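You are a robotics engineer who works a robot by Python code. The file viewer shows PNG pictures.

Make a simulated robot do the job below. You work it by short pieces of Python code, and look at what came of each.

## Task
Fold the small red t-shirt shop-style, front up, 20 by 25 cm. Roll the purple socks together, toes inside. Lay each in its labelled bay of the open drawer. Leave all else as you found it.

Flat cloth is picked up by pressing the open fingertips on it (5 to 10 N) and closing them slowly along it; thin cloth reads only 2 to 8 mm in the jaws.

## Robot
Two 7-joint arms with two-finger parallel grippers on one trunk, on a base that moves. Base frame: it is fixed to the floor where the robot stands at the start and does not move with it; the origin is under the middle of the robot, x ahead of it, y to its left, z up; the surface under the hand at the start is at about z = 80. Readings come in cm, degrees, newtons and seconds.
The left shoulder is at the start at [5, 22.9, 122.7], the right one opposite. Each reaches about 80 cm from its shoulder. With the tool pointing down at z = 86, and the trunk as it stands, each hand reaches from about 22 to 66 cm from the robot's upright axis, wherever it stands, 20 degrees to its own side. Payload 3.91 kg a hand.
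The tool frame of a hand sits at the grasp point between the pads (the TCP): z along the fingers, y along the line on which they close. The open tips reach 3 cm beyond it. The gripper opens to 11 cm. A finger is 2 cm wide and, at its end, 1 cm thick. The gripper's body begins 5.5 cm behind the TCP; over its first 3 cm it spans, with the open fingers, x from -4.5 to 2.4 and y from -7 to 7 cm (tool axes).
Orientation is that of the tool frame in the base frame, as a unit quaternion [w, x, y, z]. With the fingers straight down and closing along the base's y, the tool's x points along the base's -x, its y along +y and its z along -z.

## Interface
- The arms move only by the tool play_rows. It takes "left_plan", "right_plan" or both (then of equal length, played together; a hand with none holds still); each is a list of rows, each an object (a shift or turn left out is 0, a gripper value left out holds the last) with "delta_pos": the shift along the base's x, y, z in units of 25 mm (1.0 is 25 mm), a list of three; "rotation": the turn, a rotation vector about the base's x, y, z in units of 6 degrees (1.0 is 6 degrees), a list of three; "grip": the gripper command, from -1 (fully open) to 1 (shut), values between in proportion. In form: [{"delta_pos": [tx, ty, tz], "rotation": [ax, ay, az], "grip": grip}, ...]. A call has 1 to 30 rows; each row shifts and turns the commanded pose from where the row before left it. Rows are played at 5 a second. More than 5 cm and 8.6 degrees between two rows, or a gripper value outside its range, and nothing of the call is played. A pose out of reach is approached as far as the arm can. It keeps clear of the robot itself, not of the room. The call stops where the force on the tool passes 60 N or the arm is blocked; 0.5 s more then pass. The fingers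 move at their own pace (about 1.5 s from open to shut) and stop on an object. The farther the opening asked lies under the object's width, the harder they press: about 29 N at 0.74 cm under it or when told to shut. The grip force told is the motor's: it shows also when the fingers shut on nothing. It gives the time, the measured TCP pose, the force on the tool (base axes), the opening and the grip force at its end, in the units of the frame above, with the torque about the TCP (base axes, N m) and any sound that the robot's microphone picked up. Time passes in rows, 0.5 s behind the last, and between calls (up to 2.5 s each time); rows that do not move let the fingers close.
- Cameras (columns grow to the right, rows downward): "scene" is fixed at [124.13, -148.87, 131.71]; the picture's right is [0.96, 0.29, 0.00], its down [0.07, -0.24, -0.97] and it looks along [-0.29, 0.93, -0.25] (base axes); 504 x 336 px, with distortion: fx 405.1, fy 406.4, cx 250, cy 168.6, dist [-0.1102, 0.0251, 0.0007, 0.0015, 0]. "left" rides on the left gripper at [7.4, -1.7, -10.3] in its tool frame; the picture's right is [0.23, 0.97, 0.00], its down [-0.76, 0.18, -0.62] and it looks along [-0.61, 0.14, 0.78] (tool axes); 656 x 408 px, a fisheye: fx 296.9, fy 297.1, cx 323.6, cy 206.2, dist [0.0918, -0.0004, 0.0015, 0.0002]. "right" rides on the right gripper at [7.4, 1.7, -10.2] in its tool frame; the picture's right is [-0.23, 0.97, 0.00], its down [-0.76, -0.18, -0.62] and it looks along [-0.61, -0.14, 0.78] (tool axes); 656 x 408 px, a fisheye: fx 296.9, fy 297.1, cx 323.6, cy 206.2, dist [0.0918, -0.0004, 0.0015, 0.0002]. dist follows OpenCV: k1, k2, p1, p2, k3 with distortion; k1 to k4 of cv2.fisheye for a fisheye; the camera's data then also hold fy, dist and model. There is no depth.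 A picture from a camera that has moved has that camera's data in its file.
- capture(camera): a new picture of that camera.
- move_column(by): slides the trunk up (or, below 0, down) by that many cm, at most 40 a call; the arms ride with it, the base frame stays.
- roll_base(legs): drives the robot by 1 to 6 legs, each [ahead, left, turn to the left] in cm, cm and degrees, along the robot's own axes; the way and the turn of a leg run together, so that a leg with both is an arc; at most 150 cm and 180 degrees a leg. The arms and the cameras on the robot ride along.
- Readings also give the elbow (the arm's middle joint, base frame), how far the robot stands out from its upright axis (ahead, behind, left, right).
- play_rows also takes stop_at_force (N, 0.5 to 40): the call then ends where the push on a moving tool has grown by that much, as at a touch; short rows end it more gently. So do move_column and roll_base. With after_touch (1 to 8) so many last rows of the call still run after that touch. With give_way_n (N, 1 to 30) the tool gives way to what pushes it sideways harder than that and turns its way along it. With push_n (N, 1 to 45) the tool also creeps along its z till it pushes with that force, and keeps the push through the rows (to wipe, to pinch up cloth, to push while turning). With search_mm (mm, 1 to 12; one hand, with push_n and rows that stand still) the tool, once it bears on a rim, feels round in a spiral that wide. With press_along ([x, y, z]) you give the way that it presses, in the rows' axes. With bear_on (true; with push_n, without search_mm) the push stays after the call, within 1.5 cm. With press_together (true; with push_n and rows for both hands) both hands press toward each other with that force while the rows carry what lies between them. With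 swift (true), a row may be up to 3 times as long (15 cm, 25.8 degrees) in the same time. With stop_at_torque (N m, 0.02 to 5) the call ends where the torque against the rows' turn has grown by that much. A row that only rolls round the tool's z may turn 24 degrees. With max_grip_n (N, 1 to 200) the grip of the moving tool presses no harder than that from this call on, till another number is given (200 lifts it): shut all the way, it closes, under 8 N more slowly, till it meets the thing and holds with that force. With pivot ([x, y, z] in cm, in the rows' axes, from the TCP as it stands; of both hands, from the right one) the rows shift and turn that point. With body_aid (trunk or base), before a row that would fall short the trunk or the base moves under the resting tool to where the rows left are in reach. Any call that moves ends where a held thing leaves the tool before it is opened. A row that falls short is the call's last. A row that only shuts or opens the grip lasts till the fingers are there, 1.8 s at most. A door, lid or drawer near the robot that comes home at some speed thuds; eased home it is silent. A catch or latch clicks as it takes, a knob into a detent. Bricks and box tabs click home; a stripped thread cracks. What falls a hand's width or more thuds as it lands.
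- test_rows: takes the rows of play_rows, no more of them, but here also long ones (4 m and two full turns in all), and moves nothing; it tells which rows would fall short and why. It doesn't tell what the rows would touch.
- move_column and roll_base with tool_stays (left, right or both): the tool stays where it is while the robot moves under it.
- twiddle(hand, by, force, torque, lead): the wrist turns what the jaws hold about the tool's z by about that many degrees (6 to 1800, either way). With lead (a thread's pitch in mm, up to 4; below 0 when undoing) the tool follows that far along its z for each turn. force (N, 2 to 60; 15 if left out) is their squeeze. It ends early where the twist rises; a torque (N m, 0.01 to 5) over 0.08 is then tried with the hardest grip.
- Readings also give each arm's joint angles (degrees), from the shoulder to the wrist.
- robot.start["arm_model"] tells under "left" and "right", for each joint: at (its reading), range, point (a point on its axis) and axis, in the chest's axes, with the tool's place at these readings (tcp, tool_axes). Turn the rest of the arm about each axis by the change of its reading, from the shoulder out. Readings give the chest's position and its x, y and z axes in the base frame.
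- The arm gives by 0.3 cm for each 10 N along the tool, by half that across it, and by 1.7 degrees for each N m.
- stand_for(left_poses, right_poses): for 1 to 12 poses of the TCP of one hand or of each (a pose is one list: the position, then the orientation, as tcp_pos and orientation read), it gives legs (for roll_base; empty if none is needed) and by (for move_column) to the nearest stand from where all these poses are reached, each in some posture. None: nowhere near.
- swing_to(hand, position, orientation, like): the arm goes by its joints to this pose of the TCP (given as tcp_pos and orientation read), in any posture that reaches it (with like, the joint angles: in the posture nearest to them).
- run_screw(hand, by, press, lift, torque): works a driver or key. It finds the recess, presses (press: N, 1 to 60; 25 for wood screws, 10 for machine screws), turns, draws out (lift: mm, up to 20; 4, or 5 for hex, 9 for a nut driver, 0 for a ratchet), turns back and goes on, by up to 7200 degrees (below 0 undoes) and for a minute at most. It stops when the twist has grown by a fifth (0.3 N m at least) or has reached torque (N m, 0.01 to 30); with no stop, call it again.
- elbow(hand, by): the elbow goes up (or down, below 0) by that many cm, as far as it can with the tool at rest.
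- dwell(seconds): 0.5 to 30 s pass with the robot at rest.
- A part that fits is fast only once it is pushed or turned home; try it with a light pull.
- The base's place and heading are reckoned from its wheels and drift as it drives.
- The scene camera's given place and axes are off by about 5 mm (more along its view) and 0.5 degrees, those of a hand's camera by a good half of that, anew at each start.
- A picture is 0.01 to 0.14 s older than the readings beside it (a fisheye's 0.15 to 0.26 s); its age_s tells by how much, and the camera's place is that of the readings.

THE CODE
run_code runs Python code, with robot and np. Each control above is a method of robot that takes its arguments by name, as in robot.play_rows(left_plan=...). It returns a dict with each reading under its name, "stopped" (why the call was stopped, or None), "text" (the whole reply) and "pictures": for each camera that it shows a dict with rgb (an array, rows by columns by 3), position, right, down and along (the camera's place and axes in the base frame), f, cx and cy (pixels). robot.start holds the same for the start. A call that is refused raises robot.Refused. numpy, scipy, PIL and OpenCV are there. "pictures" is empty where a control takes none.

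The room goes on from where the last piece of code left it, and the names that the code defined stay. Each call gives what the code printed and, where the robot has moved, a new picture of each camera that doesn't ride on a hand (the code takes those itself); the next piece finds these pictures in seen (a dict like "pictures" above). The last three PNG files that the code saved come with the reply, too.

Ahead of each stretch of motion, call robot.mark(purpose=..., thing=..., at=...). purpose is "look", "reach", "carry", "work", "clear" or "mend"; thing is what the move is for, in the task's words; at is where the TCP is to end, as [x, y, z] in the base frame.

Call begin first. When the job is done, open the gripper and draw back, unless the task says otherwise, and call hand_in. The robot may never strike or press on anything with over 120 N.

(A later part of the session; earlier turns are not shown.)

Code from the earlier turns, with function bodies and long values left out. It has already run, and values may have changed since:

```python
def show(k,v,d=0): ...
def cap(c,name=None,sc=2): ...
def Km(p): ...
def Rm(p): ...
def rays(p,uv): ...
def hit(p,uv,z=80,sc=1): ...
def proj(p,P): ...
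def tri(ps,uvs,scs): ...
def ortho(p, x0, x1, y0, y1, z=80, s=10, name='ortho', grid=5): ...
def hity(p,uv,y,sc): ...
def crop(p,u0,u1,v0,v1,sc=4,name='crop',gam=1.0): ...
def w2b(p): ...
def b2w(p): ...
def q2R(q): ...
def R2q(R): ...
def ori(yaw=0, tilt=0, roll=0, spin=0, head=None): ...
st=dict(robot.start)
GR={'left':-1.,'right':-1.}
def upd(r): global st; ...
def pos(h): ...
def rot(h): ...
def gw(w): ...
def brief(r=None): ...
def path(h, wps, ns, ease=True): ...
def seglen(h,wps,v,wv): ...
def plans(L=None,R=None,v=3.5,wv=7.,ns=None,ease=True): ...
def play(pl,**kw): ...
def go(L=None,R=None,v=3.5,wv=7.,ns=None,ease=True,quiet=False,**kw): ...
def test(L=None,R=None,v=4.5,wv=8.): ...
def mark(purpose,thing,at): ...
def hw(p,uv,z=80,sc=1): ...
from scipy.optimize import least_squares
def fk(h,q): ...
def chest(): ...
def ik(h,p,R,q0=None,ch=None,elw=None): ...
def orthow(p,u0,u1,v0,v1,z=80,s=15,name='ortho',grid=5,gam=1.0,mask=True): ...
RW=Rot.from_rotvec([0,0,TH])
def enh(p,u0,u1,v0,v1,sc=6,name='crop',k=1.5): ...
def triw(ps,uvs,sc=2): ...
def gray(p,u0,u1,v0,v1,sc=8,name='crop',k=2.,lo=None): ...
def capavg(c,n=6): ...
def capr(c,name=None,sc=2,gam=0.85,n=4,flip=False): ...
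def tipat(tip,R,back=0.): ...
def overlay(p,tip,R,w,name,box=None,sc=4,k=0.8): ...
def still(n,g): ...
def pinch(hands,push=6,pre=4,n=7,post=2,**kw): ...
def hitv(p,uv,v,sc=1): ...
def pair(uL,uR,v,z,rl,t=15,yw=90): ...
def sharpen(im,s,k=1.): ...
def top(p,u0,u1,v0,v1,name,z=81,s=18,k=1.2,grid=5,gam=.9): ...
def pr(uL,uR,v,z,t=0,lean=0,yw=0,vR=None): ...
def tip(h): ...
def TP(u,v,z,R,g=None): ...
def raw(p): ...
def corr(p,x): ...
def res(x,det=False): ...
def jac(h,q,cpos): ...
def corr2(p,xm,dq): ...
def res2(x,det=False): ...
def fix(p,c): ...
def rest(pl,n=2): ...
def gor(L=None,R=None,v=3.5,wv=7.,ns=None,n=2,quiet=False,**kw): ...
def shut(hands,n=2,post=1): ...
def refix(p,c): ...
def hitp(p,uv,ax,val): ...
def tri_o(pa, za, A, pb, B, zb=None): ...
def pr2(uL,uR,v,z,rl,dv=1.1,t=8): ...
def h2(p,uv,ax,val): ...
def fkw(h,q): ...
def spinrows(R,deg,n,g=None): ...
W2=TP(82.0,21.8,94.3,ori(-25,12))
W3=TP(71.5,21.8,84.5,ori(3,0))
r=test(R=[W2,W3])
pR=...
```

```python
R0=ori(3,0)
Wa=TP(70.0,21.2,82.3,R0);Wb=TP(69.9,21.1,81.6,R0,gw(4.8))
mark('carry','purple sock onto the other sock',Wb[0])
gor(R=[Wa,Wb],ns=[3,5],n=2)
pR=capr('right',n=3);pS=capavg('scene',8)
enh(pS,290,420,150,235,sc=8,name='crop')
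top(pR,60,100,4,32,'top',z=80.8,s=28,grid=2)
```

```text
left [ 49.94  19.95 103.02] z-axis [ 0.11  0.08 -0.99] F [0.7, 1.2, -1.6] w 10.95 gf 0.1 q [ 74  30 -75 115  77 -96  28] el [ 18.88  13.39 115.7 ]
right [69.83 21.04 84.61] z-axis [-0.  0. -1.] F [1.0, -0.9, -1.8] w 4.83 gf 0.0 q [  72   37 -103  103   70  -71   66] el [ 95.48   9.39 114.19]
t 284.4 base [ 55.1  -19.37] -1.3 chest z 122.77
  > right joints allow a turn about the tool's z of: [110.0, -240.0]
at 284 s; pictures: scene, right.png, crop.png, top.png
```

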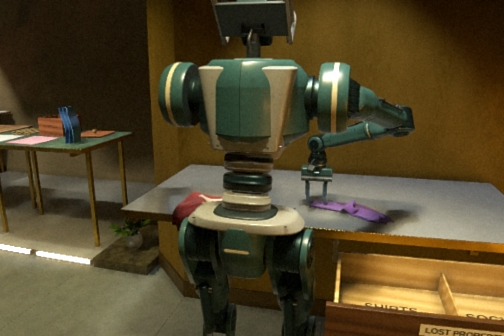

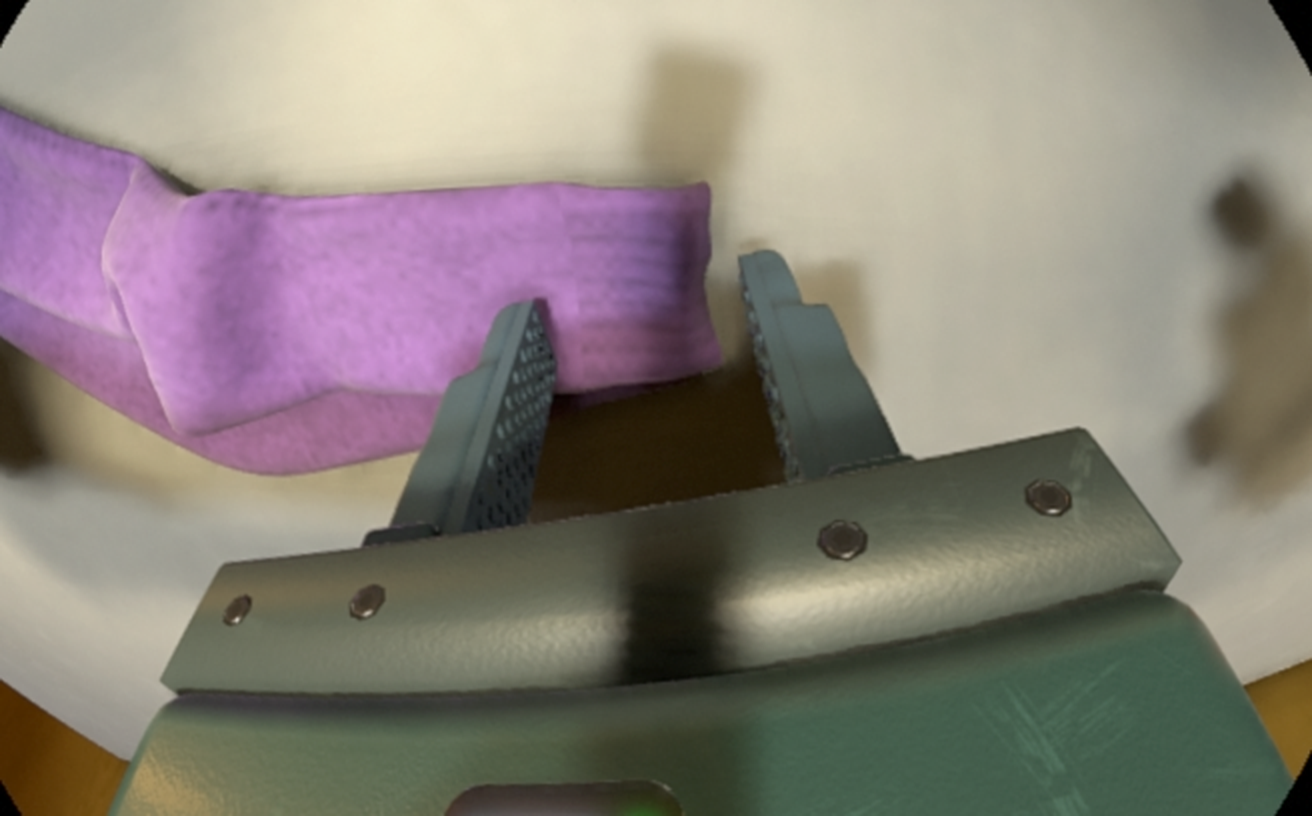

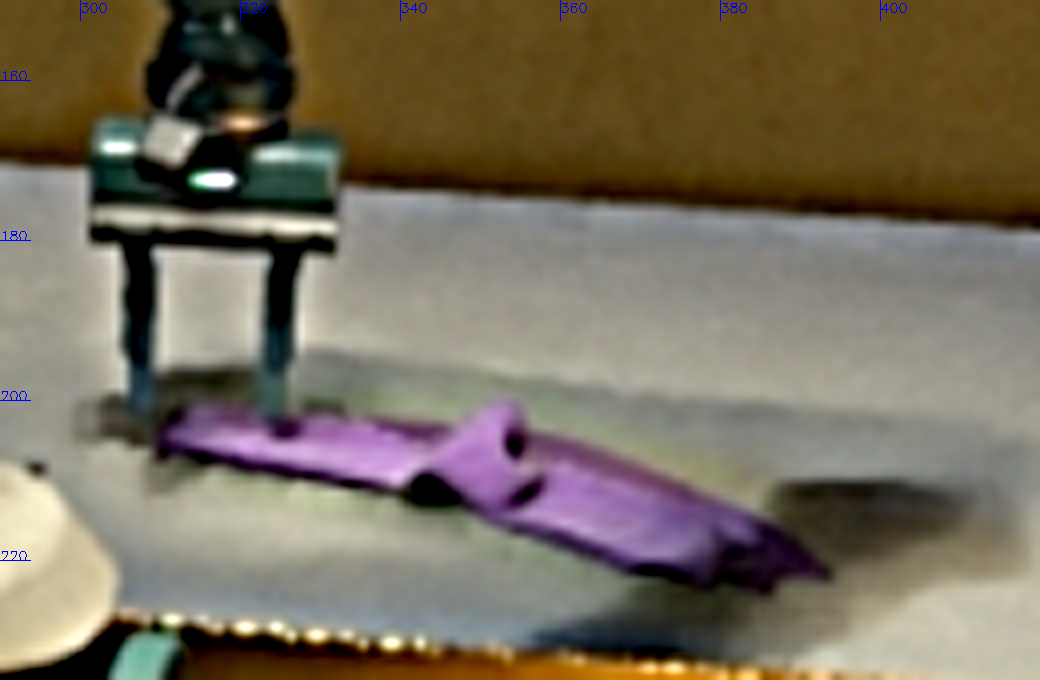

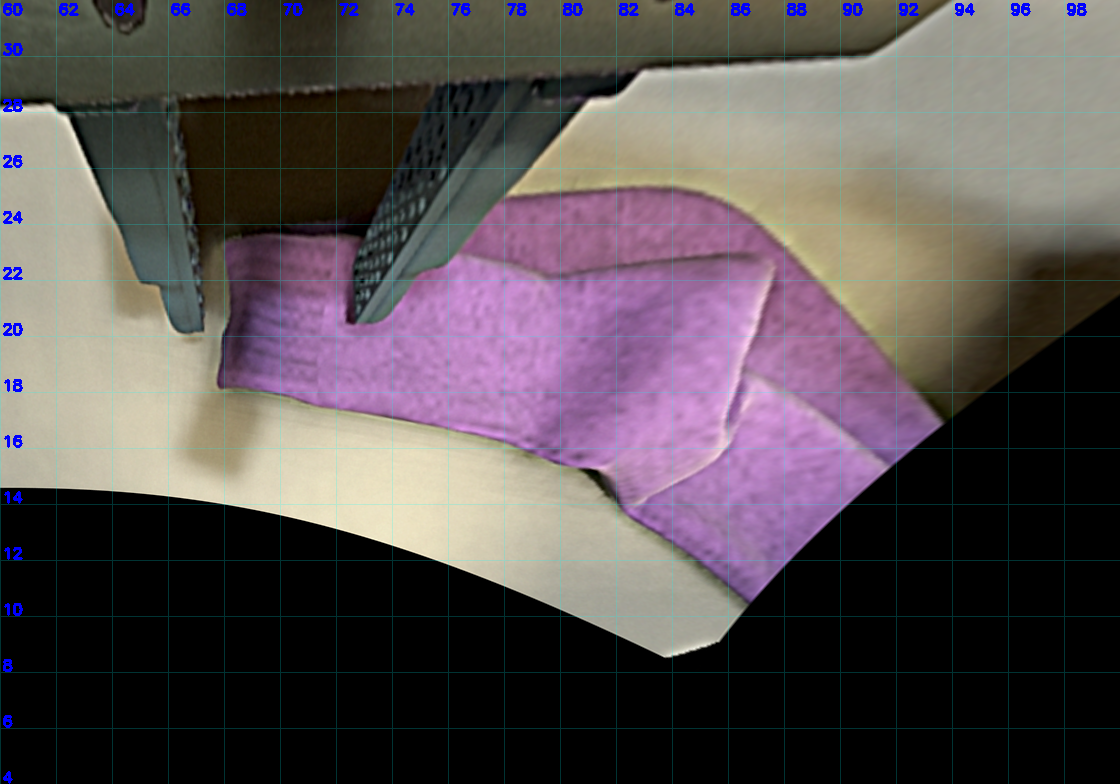

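```python
mark('reach','purple socks, both cuffs',[69.9,20.4,83.3])
g0=GR['right']
d=(RW.apply([0,-0.7,0])/2.5).tolist()
pl={'right_plan':[dict(delta_pos=d,grip=g0)]+still(3,g0)+[dict(grip=float(g)) for g in np.linspace(g0,1,5)[1:]]+still(2,1)}
r=play(pl,push_n=6.5);brief(r)
pR=capr('right',n=3)
```

```text
left [ 49.96  19.94 103.03] z-axis [ 0.11  0.08 -0.99] F [0.7, 1.0, -1.5] w 10.95 gf 0.0 q [ 74  30 -75 115  77 -96  28] el [ 18.88  13.39 115.7 ]
right [69.83 20.43 83.06] z-axis [ 0.  0. -1.] F [2.3, -0.6, 7.3] w 0.48 gf 29.3 q [  70   37 -103  102   67  -70   67] el [ 95.28   9.18 113.29]
t 289.0 base [ 55.1  -19.37] -1.3 chest z 122.75
  > right joints allow a turn about the tool's z of: [110.0, -240.0]
at 289 s; pictures: scene, right.png
```

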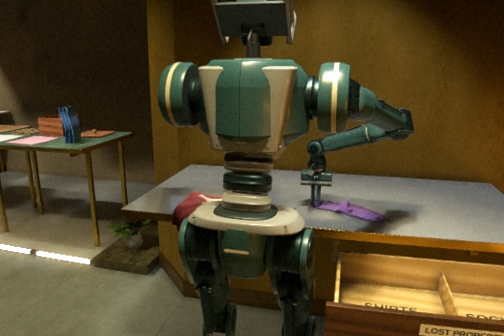

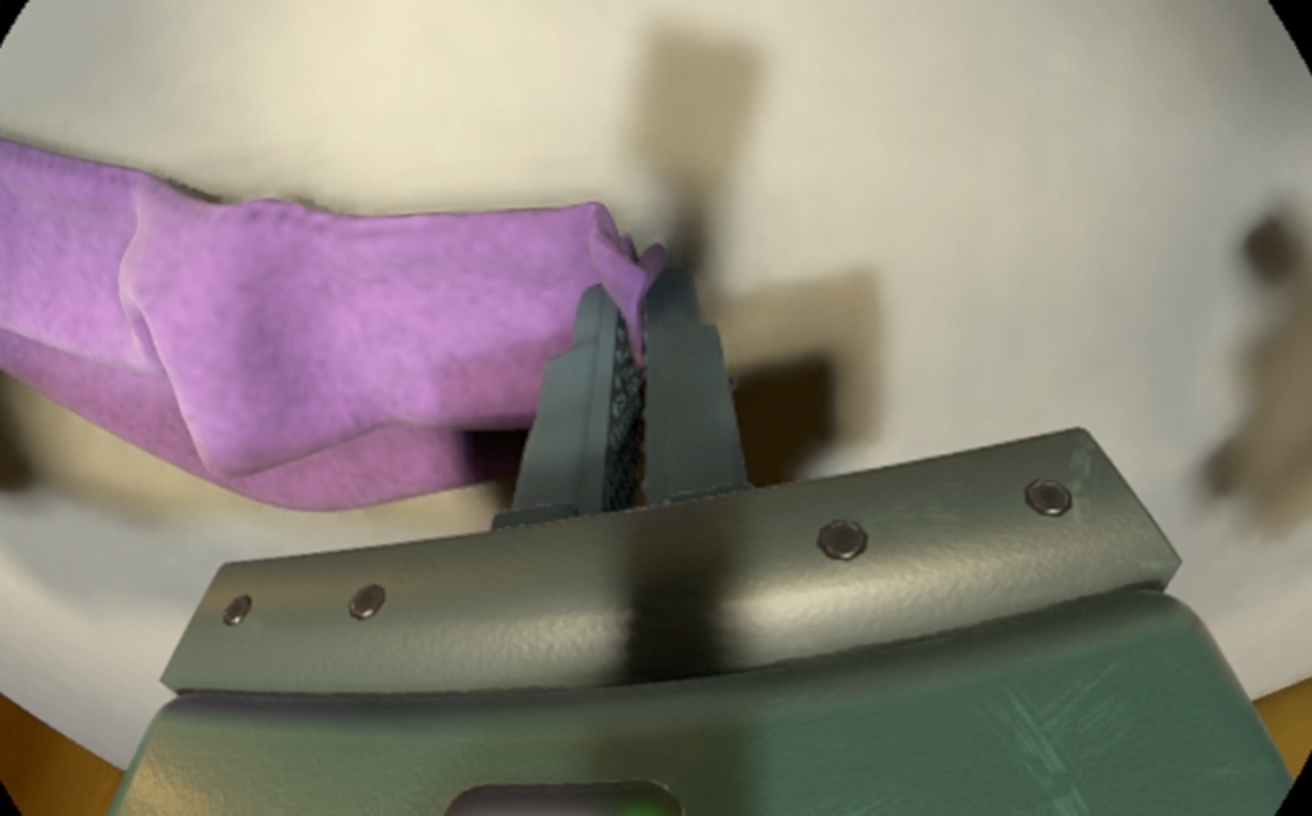

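```python
def straight(p,slope,q0=(45,40,-80,95)):
    def f(x):
        a,R,e,w=fkw('left',list(x)+[0,0,0]);z=RW.inv().apply(R.apply([0,0,1]))
        return np.r_[a-np.array(p),(np.degrees(np.arcsin(-z[2]))-slope)*.3]
    s=least_squares(f,q0);a,R,e,w=fkw('left',list(s.x)+[0,0,0]);z=RW.inv().apply(R.apply([0,0,1]));x=RW.inv().apply(R.apply([1,0,0]))
    up=np.array([0,0,1.])-z*z[2];up/=np.linalg.norm(up);a_up=np.degrees(np.arctan2(np.dot(np.cross(x,up),z),np.dot(x,up)))
    return s.x.round(1),round(np.linalg.norm(s.fun),2),'head',round(np.degrees(np.arctan2(z[1],z[0])),1),'el',e.round(1),'roll to cam-up',round(a_up)
for p in [(63,30,96),(60,32,96),(66,26,96)]:
    for sl in (5,15,25,32):
        print(p,sl,straight(p,sl))
# sign of j5, j7 about tool z
for q in ([45,40,-80,95,20,0,0],[45,40,-80,95,0,0,20]):
    R1=fkw('left',[45,40,-80,95,0,0,0])[1];R2=fkw('left',q)[1];print(np.degrees((R1.inv()*R2).as_rotvec()).round(1))
from scipy.spatial.transform import Rotation
for p in [(63,30,96),(60,32,96),(66,26,96),(66,26,110)]: print(p,proj(pS,w2b(p)))
```

```text
(63, 30, 96) 5 (array([ 41.6,  25.6, -72.3,  91.6]), np.float64(0.0), 'head', np.float64(28.0), 'el', array([ 20.7,   5.8, 101.6]), 'roll to cam-up', 133)
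(63, 30, 96) 15 (array([ 62.4,  27.9, -93.5,  91.6]), np.float64(0.0), 'head', np.float64(21.1), 'el', array([ 19.7,  11.3, 109.5]), 'roll to cam-up', 116)
(63, 30, 96) 25 (array([  80.1,   24.4, -111.5,   91.6]), np.float64(0.0), 'head', np.float64(17.6), 'el', array([ 21.4,  14.7, 117. ]), 'roll to cam-up', 101)
(63, 30, 96) 32 (array([  90.6,   19.4, -122.2,   91.6]), np.float64(0.0), 'head', np.float64(16.9), 'el', array([ 23.8,  16. , 122. ]), 'roll to cam-up', 90)
(60, 32, 96) 5 (array([ 40.1,  28.1, -69.1,  91.5]), np.float64(0.0), 'head', np.float64(31.9), 'el', array([ 19.4,   5.1, 101.6]), 'roll to cam-up', 133)
(60, 32, 96) 15 (array([ 61.4,  31.3, -91.4,  91.5]), np.float64(0.0), 'head', np.float64(25.0), 'el', array([ 18.1,  10.5, 109.5]), 'roll to cam-up', 116)
(60, 32, 96) 25 (array([  79.8,   28.1, -110.8,   91.5]), np.float64(0.0), 'head', np.float64(21.5), 'el', array([ 19.5,  14. , 117. ]), 'roll to cam-up', 101)
(60, 32, 96) 32 (array([  90.6,   23.2, -122.2,   91.5]), np.float64(0.0), 'head', np.float64(20.7), 'el', array([ 21.8,  15.4, 122. ]), 'roll to cam-up', 90)
(66, 26, 96) 5 (array([ 42.5,  24.2, -76.7,  94.2]), np.float64(0.0), 'head', np.float64(22.2), 'el', array([ 21.5,   6.3, 101.6]), 'roll to cam-up', 133)
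(66, 26, 96) 15 (array([ 63.2,  25.3, -96.3,  94.2]), np.float64(0.0), 'head', np.float64(15.2), 'el', array([ 21. ,  11.9, 109.5]), 'roll to cam-up', 116)
(66, 26, 96) 25 (array([  80.4,   21.2, -112.7,   94.2]), np.float64(0.0), 'head', np.float64(11.5), 'el', array([ 23. ,  15.3, 117.1]), 'roll to cam-up', 102)
(66, 26, 96) 32 (array([  90.6,   16.2, -122.2,   94.2]), np.float64(0.0), 'head', np.float64(10.5), 'el', array([ 25.5,  16.5, 122. ]), 'roll to cam-up', 92)
[ -0.  -0. -20.]
[  0.  -0. -20.]
(63, 30, 96) [[302.59 159.03]]
(60, 32, 96) [[295.59 157.47]]
(66, 26, 96) [[309.25 161.85]]
(66, 26, 110) [[310.57 124.74]]
at 289 s; pictures: none, as the robot has not moved
```

```python
SITE=np.array([63,30,95.])
qs=straight(SITE,20);print(qs)
a,Rr,e,w=fkw('left',list(qs[0])+[0,0,0]);zax=RW.inv().apply(Rr.apply([0,0,1]))
pr_=SITE-12*zax
qr=straight(pr_,20);print(qr)
ssum=360-qr[-1];like=list(qr[0])+[ssum/2,0,ssum/2]
a,Rr,e,w=fkw('left',like);print(a,RW.inv().apply(Rr.apply([0,0,1])),RW.inv().apply(Rr.apply([1,0,0])),e,w)
mark('reach','purple socks, toes',a)
try:
    r=upd(robot.swing_to(hand='left',position=w2b(a).tolist(),orientation=list(map(float,R2q(Rr))),like=[float(x) for x in like]));brief(r)
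except robot.Refused as ex: print('refused',ex)
pL=capr('left',n=3)
```

```text
(array([  69.6,   26.5, -101.9,   90.6]), np.float64(0.0), 'head', np.float64(19.4), 'el', array([ 20.4,  13. , 112.4]), 'roll to cam-up', 110)
(array([  74.8,   48.4, -104.6,  110.9]), np.float64(0.0), 'head', np.float64(21.7), 'el', array([ 10.5,   7.6, 116.5]), 'roll to cam-up', 110)
[52.37 26.26 99.1 ] [ 0.87  0.35 -0.34] [0.32 0.12 0.94] [ 10.49   7.59 116.49] [ 35.78  19.66 105.6 ]
left [52.44 26.25 99.1 ] z-axis [ 0.88  0.34 -0.34] F [-1.1, -2.6, 2.4] w 10.95 gf 0.1 q [  74   48 -104  111  124    0  126] el [ 10.48   7.62 116.29]
right [69.83 20.43 83.06] z-axis [ 0.  0. -1.] F [2.1, -0.4, 7.1] w 0.48 gf 28.7 q [  70   37 -103  102   67  -70   67] el [ 95.28   9.18 113.29]
t 292.3 base [ 55.1  -19.37] -1.3 chest z 122.75
at 292 s; pictures: scene, left.png
```

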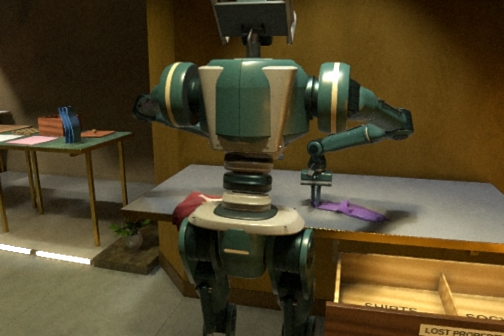

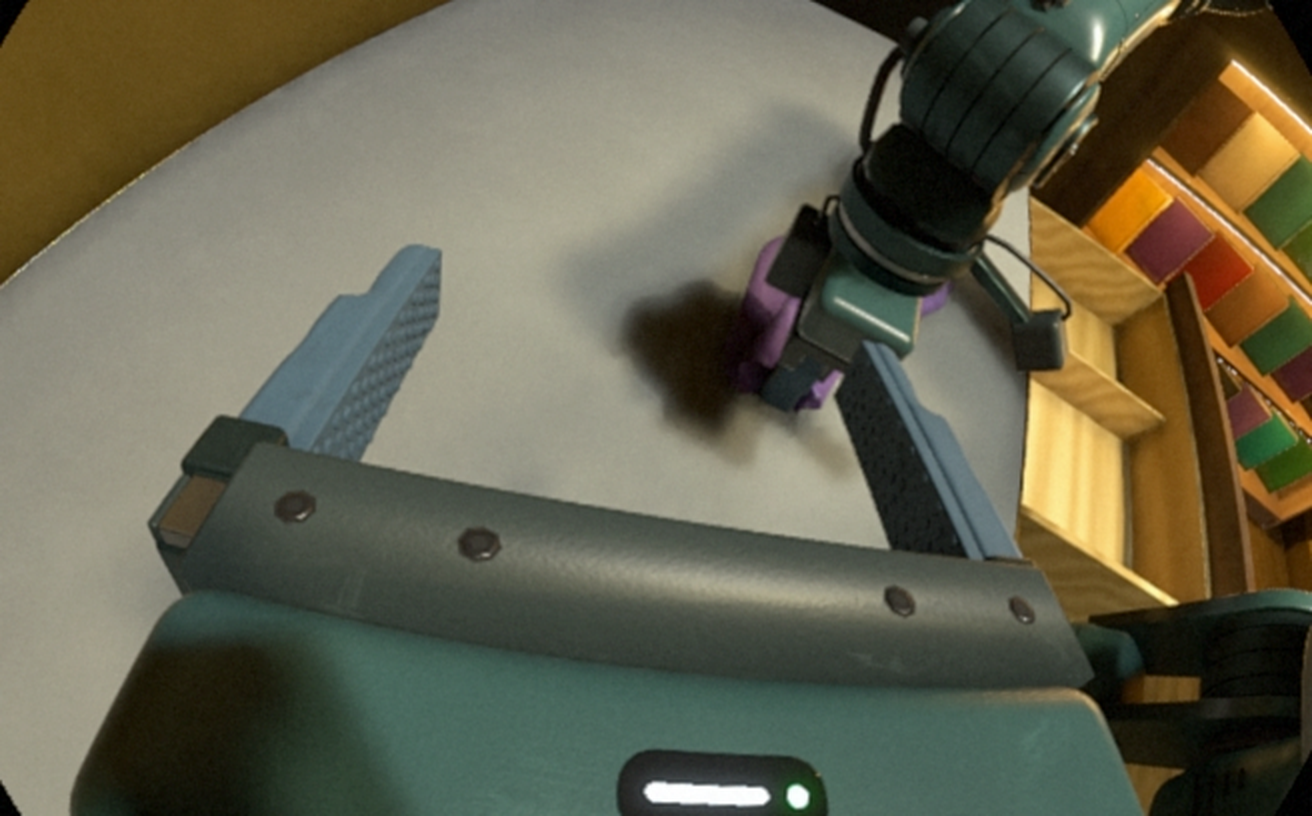

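```python
Wa=TP(71,21,88,ori(3,0));Wb=TP(70,27,103,ori(0,6))
r=test(R=[Wa,Wb])
if 'every row' in r['text']:
    mark('carry','purple socks, toes to the left hand',Wb[0])
    gor(R=[Wa,Wb],v=2.2,wv=6,n=2)
    pS=capavg('scene',8);pR=capr('right',n=3);pL=capr('left',n=3)
    enh(pS,270,400,105,235,sc=8,name='crop')
```

```text
every row is in reach
left [52.44 26.29 99.09] z-axis [ 0.88  0.34 -0.34] F [-1.2, -2.9, 2.6] w 10.95 gf 0.0 q [  75   48 -104  111  124    0  126] el [ 10.48   7.62 116.29]
right [ 69.98  26.67 105.64] z-axis [-0.   0.1 -1. ] F [0.8, -0.8, -1.6] w 0.48 gf 29.0 q [ 93  39 -90 105  88 -89  64] el [ 96.34  10.24 123.8 ]
t 295.4 base [ 55.1  -19.37] -1.3 chest z 122.47
  > right joints allow a turn about the tool's z of: [110.0, -230.0]
at 296 s; pictures: scene, right.png, left.png, crop.png
```

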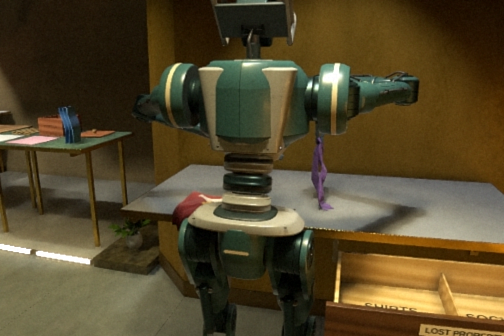

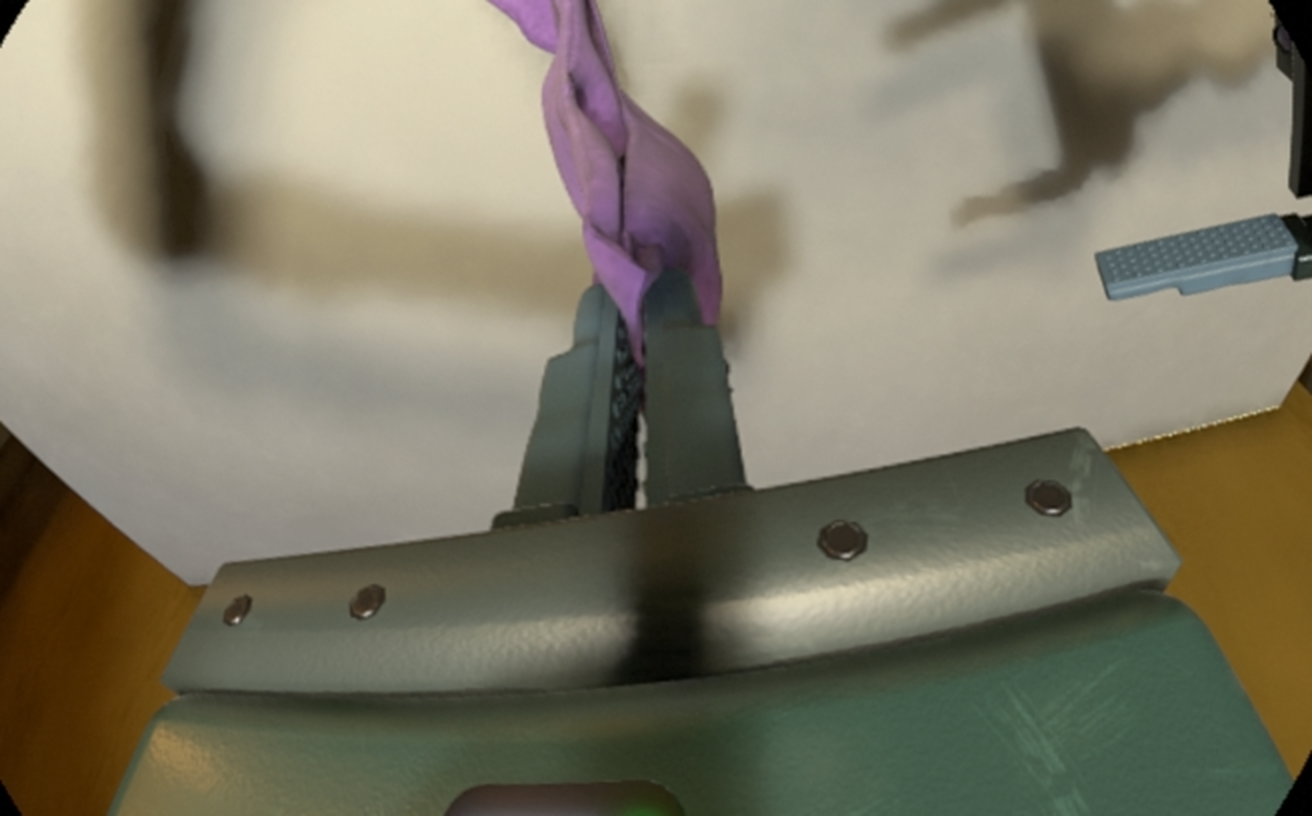

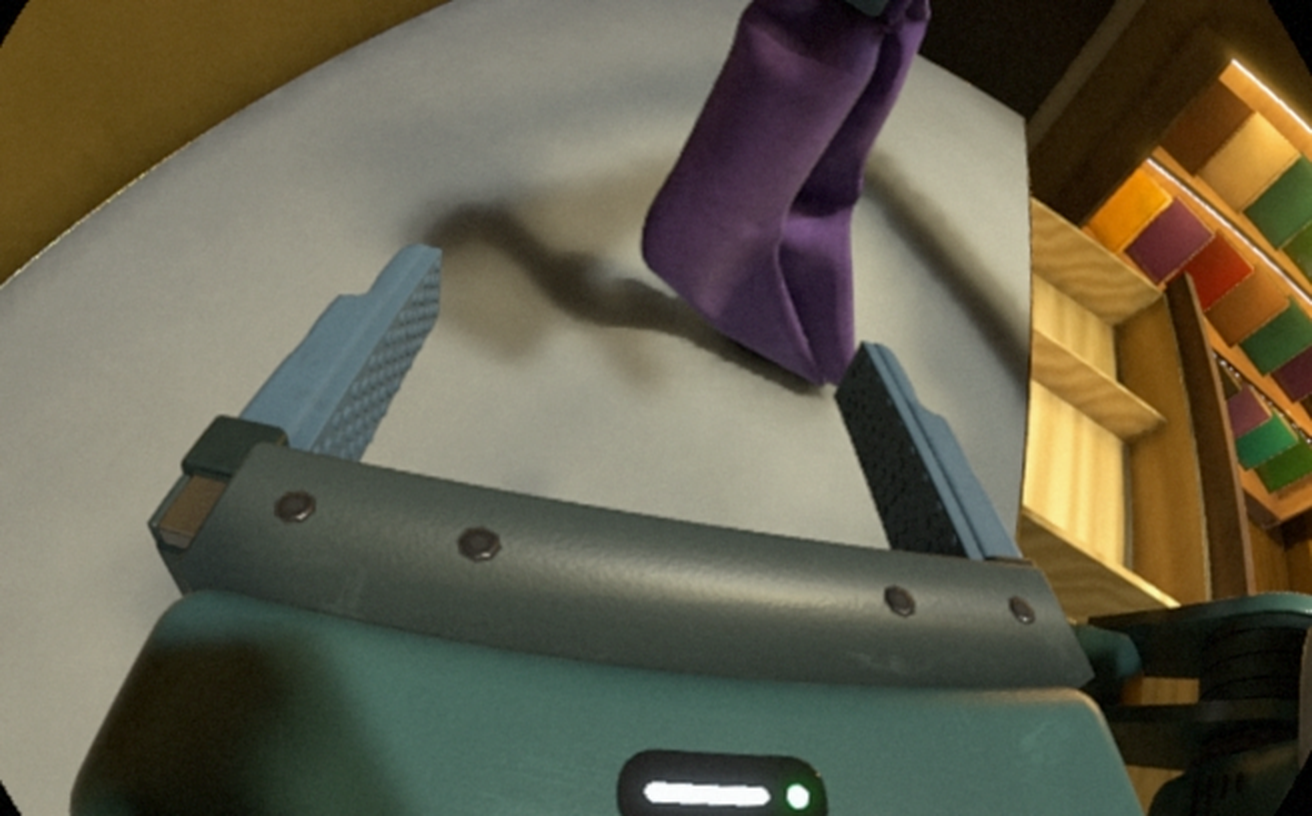

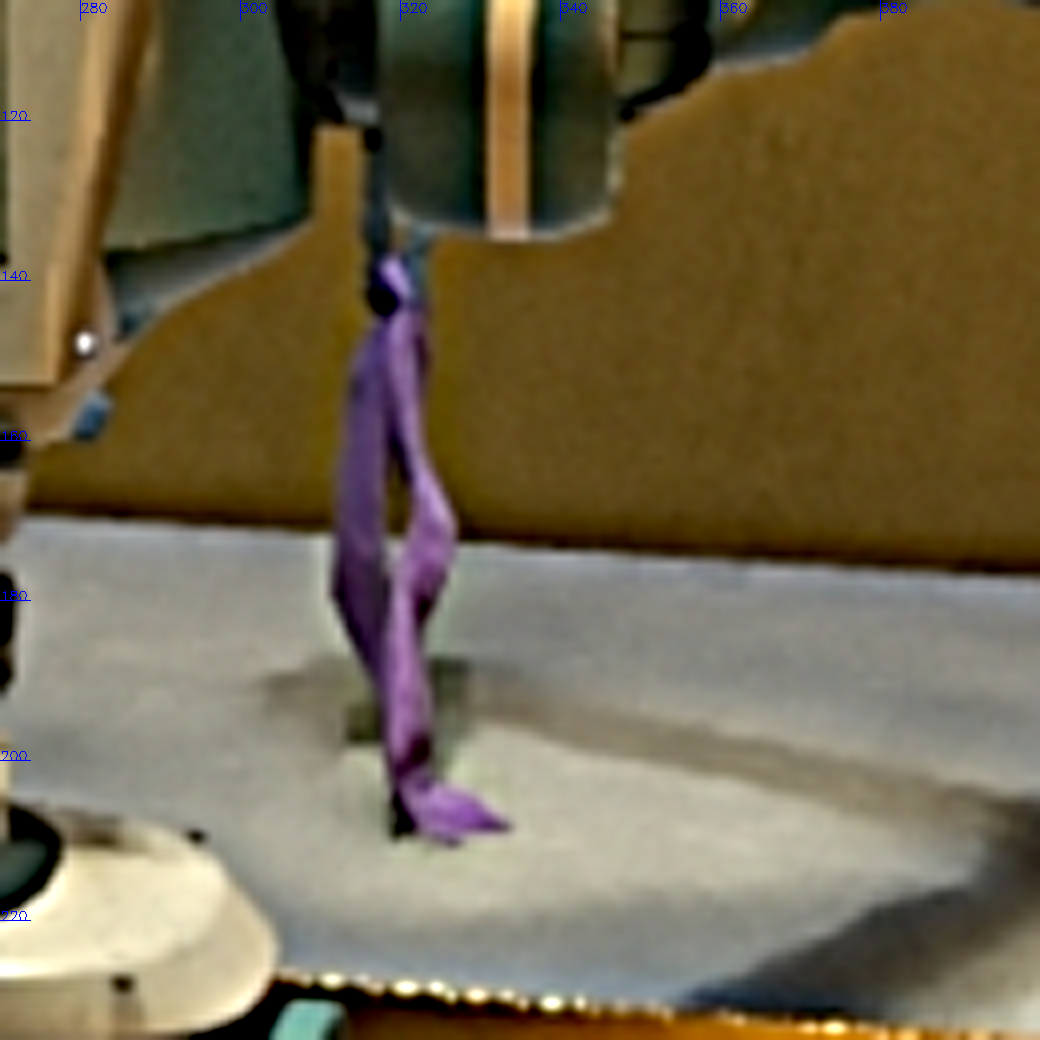

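```python
Wa=TP(70.3,29,110,ori(-20,6,8));Wb=TP(71.5,33,118,ori(-70,0,20))
r=test(R=[Wa,Wb]);print(ik('right',Wb[0],Wb[1]))
if 'every row' in r['text']:
    mark('carry','purple socks, toes to the left hand',Wb[0])
    gor(R=[Wa,Wb],v=2.0,wv=5.5,n=5)
    pS=capavg('scene',6);pR=capr('right',n=2);pL=capr('left',n=2)
    enh(pS,270,380,95,205,sc=8,name='crop')
```

```text
every row is in reach
(array([105.,  41., -81.,  96.,  92., -91., 125.]), 0.0, array([ 96.95,   8.79, 129.37]))
left [52.43 26.28 99.07] z-axis [ 0.87  0.34 -0.34] F [-1.2, -2.7, 2.5] w 10.95 gf 0.1 q [  74   48 -104  111  124    0  126] el [ 10.48   7.54 116.29]
right [ 71.95  31.99 120.81] z-axis [-0.12  0.32 -0.94] F [0.9, 0.8, -0.9] w 0.45 gf 28.7 q [104  41 -79  96  91 -92 125] el [ 97.06   8.9  129.01]
t 299.9 base [ 55.1  -19.37] -1.3 chest z 122.78
  > right joints allow a turn about the tool's z of: [40.0, -290.0]
at 302 s; pictures: scene, right.png, left.png, crop.png
```

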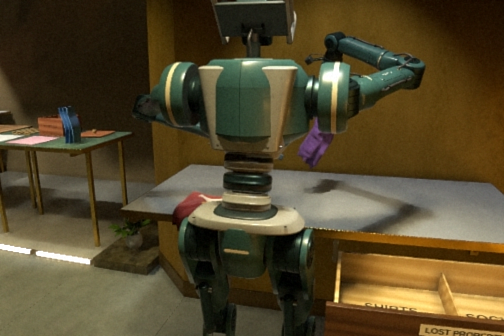

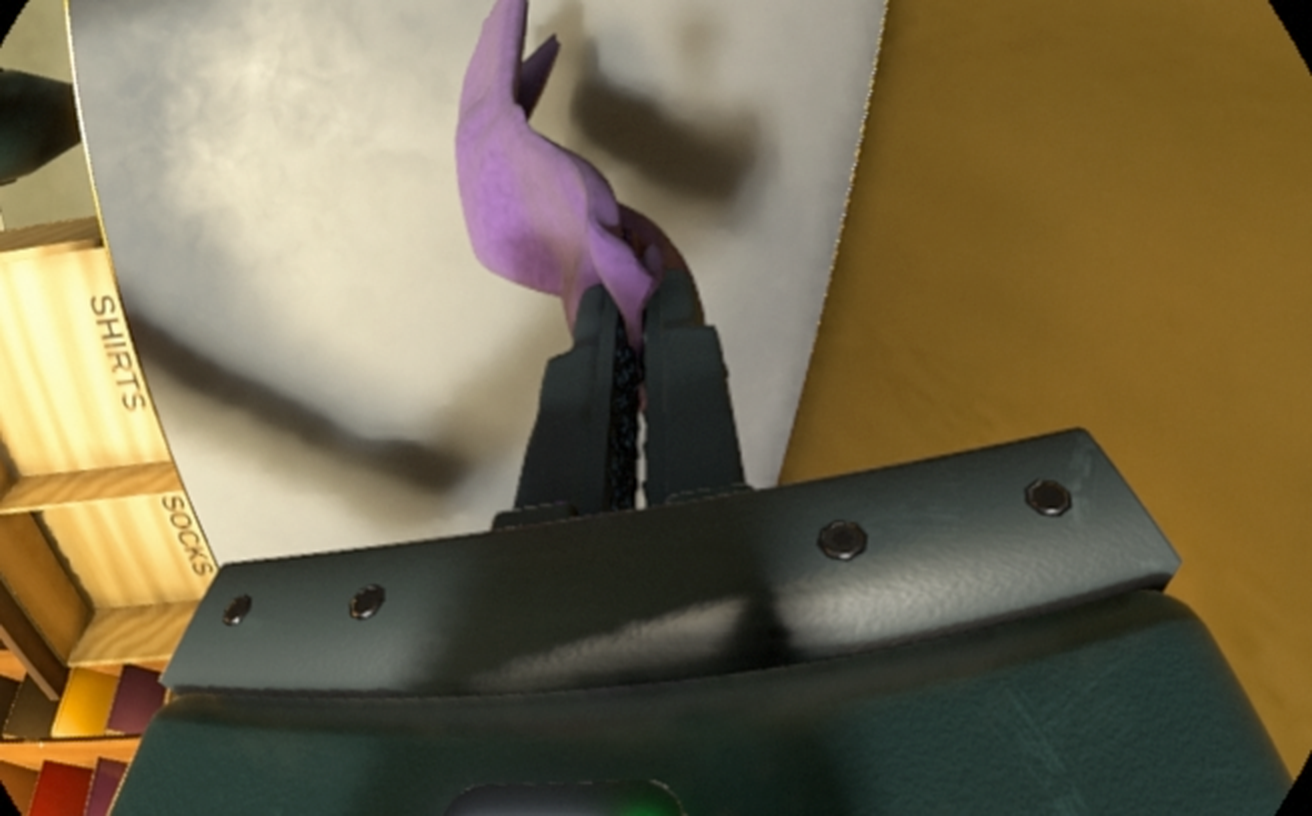

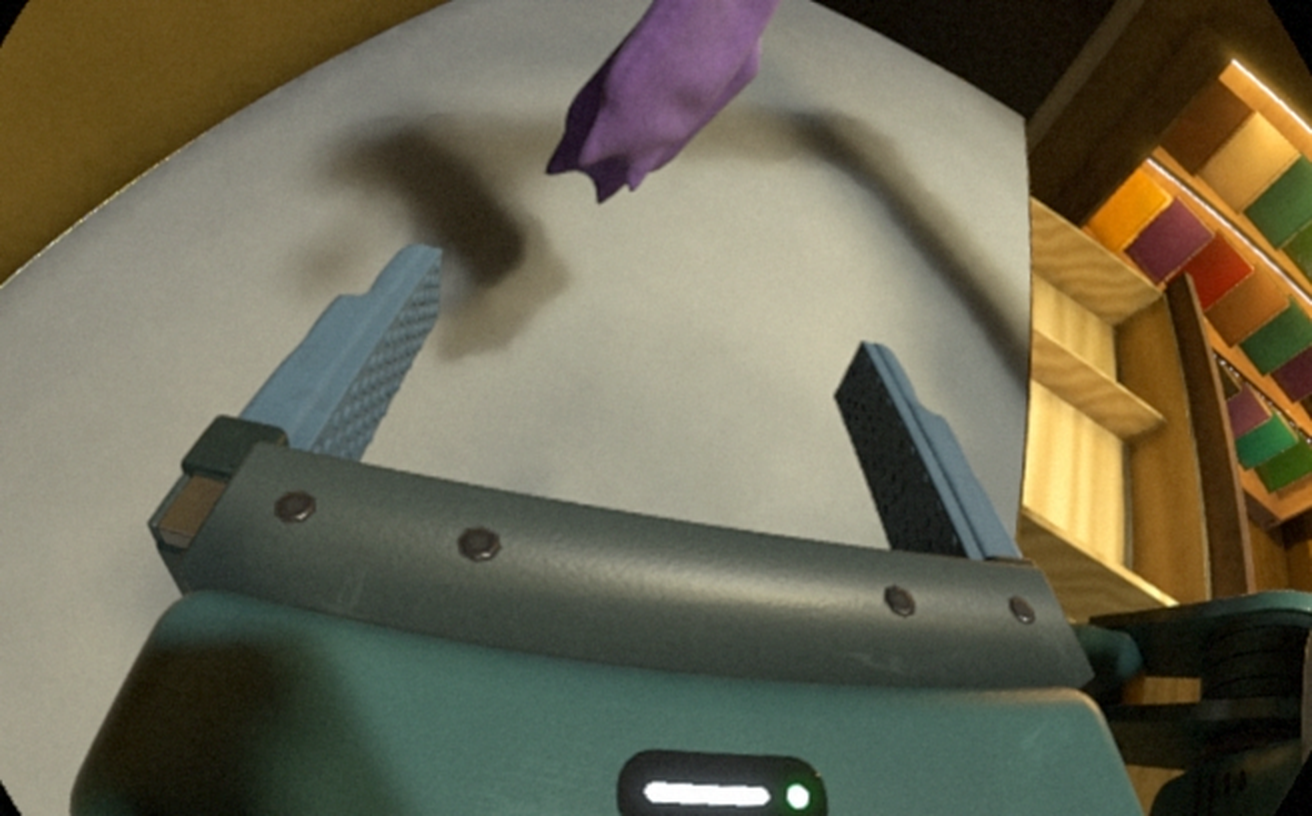

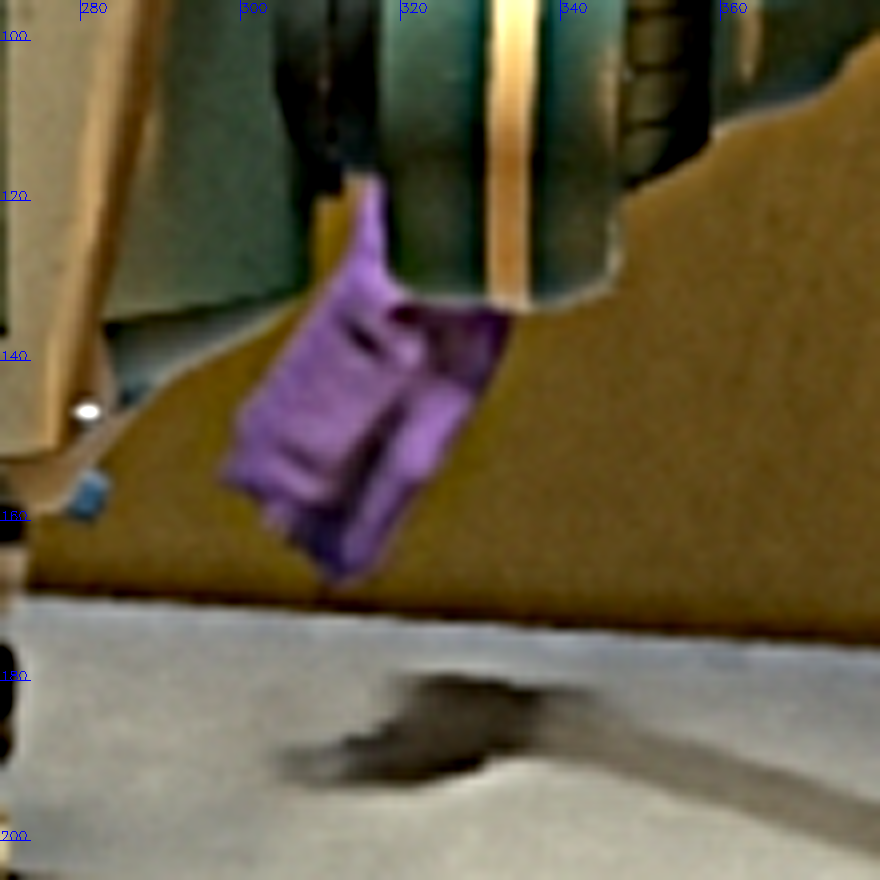

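```python
pS=capavg('scene',12);pR=capavg('right',3);pL=capavg('left',4)
enh(pS,285,345,120,175,sc=16,name='crop',k=0.8)
p2=dict(pL);p2['rgb']=(255*(pL['rgb']/255.)**0.6).astype(np.uint8)
enh(p2,260,400,0,115,sc=8,name='crop2',k=1.0)
enh(pR,210,360,0,170,sc=5,name='crop3',k=1.0)
```

```text
at 302 s; pictures: crop.png, crop2.png, crop3.png
```

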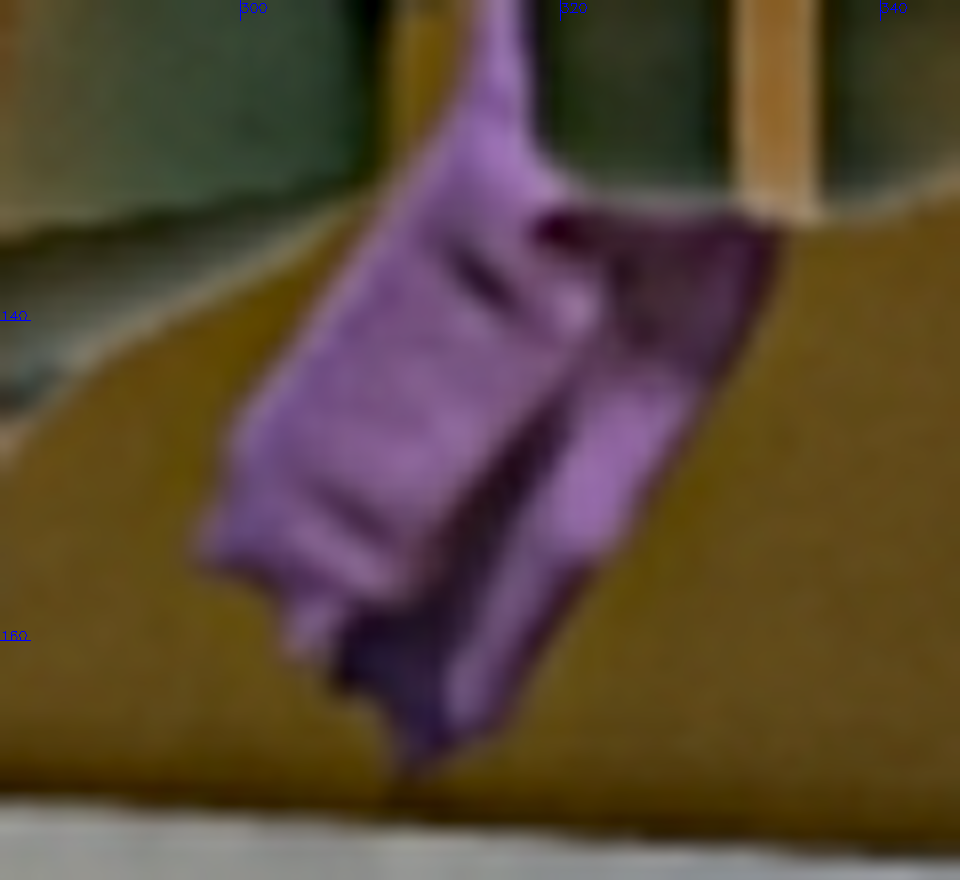

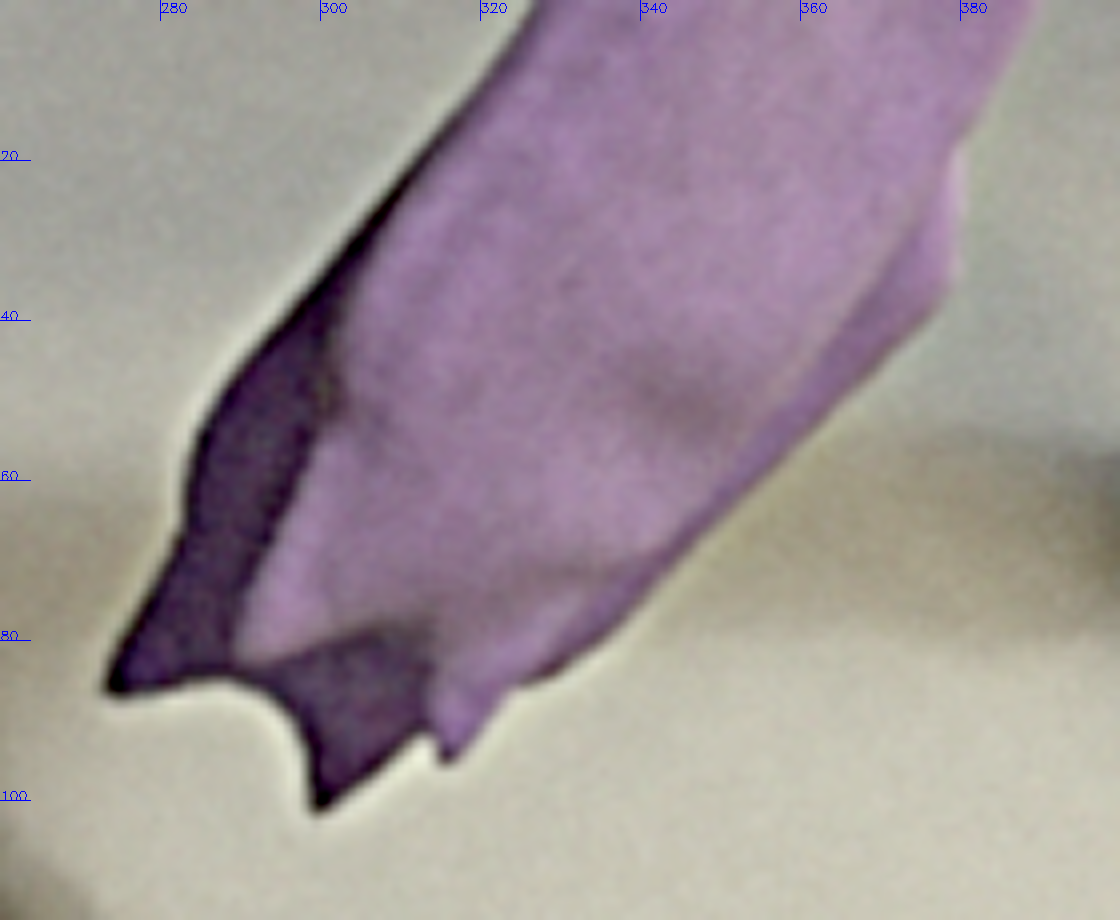

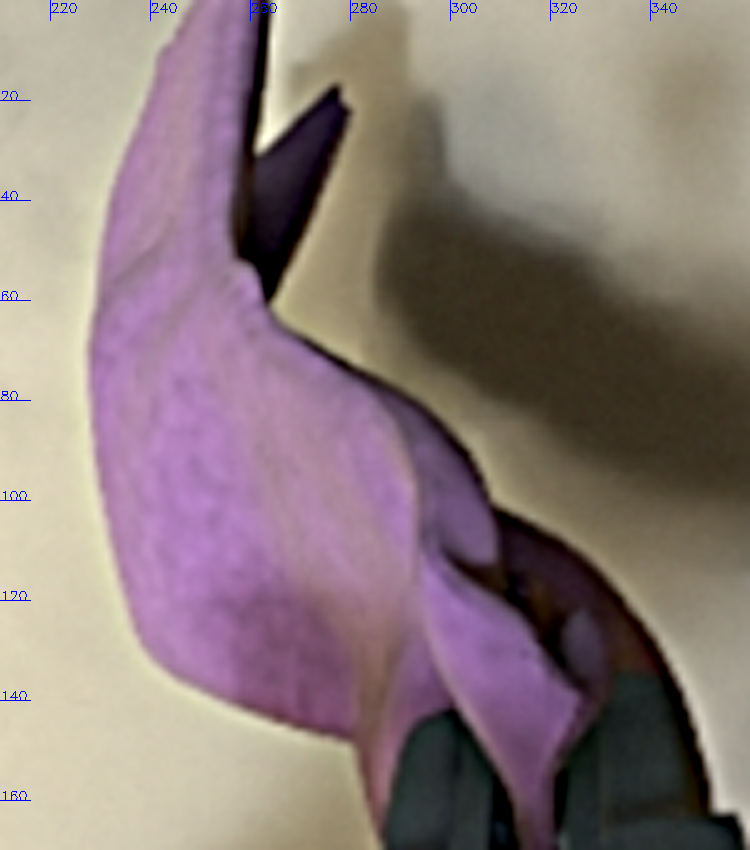

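```python
def intool(h,P): return rot(h).inv().apply(w2b(P)-np.array(st[h+'_tcp_pos']))
pts={'B in horn':[(297,154.7),(289.5,83)],'B out horn':[(303.5,161.3),(316,95.5)],'A in horn':[(306,162.7),(273.5,86.5)],'A out horn':[(310.5,168.7),(300,101.5)],'B out shoulder':[(311,157.5),(336,80)],'B in shoulder':[(299.5,147),(303,48)],'A in sh':[(308,153),(284,54)],'A out':[(328,146),(379,36)]}
for k,uv in pts.items():
    P,e=triw([pS,pL],uv,1);print(k,P,e,'tool',intool('left',P).round(1))
print(triw([pS,pR],[(306,162.7),(277.5,17.5)],1))
print(triw([pS,pR],[(314,128),(260,52)],1))
```

```text
B in horn [60.55 32.72 97.18] [array([ 0., -0.]), array([-1.,  3.])] tool [ 1.6 -3.  10. ]
B out horn [63.34 31.56 94.96] [array([ 0., -0.]), array([-1.,  3.])] tool [ 0.3 -0.9 12.8]
A in horn [63.9  35.71 93.45] [array([ 0., -0.]), array([-0.,  3.])] tool [-0.5 -4.6 15.2]
A out horn [65.93 33.8  91.52] [array([ 0., -0.]), array([-0.,  2.])] tool [-1.9 -2.1 17. ]
B out shoulder [65.88 31.1  96.16] [array([-1.,  1.]), array([ 1., -5.])] tool [ 2.2  0.4 14.4]
B in shoulder [ 61.3   32.56 100.06] [array([-0.,  0.]), array([ 0., -2.])] tool [ 4.5 -2.6  9.6]
A in sh [64.36 35.37 97.14] [array([-0.,  0.]), array([ 0., -3.])] tool [ 3.1 -4.1 14.2]
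A out [71.83 30.21 99.96] [array([-2.,  4.]), array([  4., -19.])] tool [ 7.5  3.4 18. ]
(array([63.99, 35.32, 93.34]), [array([0., 0.]), array([-0., -2.])])
(array([ 67.12,  31.27, 108.07]), [array([ 1., -0.]), array([-0., -4.])])
at 302 s; pictures: none, as the robot has not moved
```

```python
RL=rot('left');pL0=pos('left')
def Lw(v): return RW.inv().apply(RL.apply(v))
tgt=pL0+Lw([2.7,0,13.0]);print(tgt,straight(tgt,20))
mid=pL0+Lw([1.5,0,4.5])
Wr=TP(70.6,35.0,118,ori(-35,4,18))
Lp=[(mid,RL,-1),(tgt,RL,gw(9))];Rp=[Wr,Wr]
r=test(L=Lp,R=Rp)
if 'every row' in r['text']:
    mark('reach','purple socks, toes',tgt)
    gor(L=Lp,R=Rp,ns=[8,6],n=3)
    pS=capavg('scene',8);pR=capavg('right',2);pL=capr('left',n=3,gam=.7)
    enh(pS,275,345,115,180,sc=14,name='crop',k=0.8)
```

```text
[64.67 31.07 97.16] (array([  74.3,   23.5, -104. ,   89. ]), np.float64(0.0), 'head', np.float64(19.0), 'el', array([ 21.9,  14.3, 114.4]), 'roll to cam-up', 105)
every row is in reach
left [64.63 30.99 97.22] z-axis [ 0.87  0.34 -0.34] F [-1.3, -2.4, 2.5] w 8.91 gf 0.0 q [  78   23 -110   91  131    6  129] el [ 22.36  14.92 116.1 ]
right [ 71.14  34.35 120.82] z-axis [-0.21  0.24 -0.95] F [1.0, 0.2, -0.9] w 0.45 gf 29.1 q [102  37 -78  86  96 -91  86] el [ 95.51  10.18 128.41]
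t 305.6 base [ 55.1  -19.37] -1.3 chest z 122.71
  > left joints allow a turn about the tool's z of: [350.0, -80.0]
  > right joints allow a turn about the tool's z of: [90.0, -250.0]
at 308 s; pictures: scene, left.png, crop.png
```

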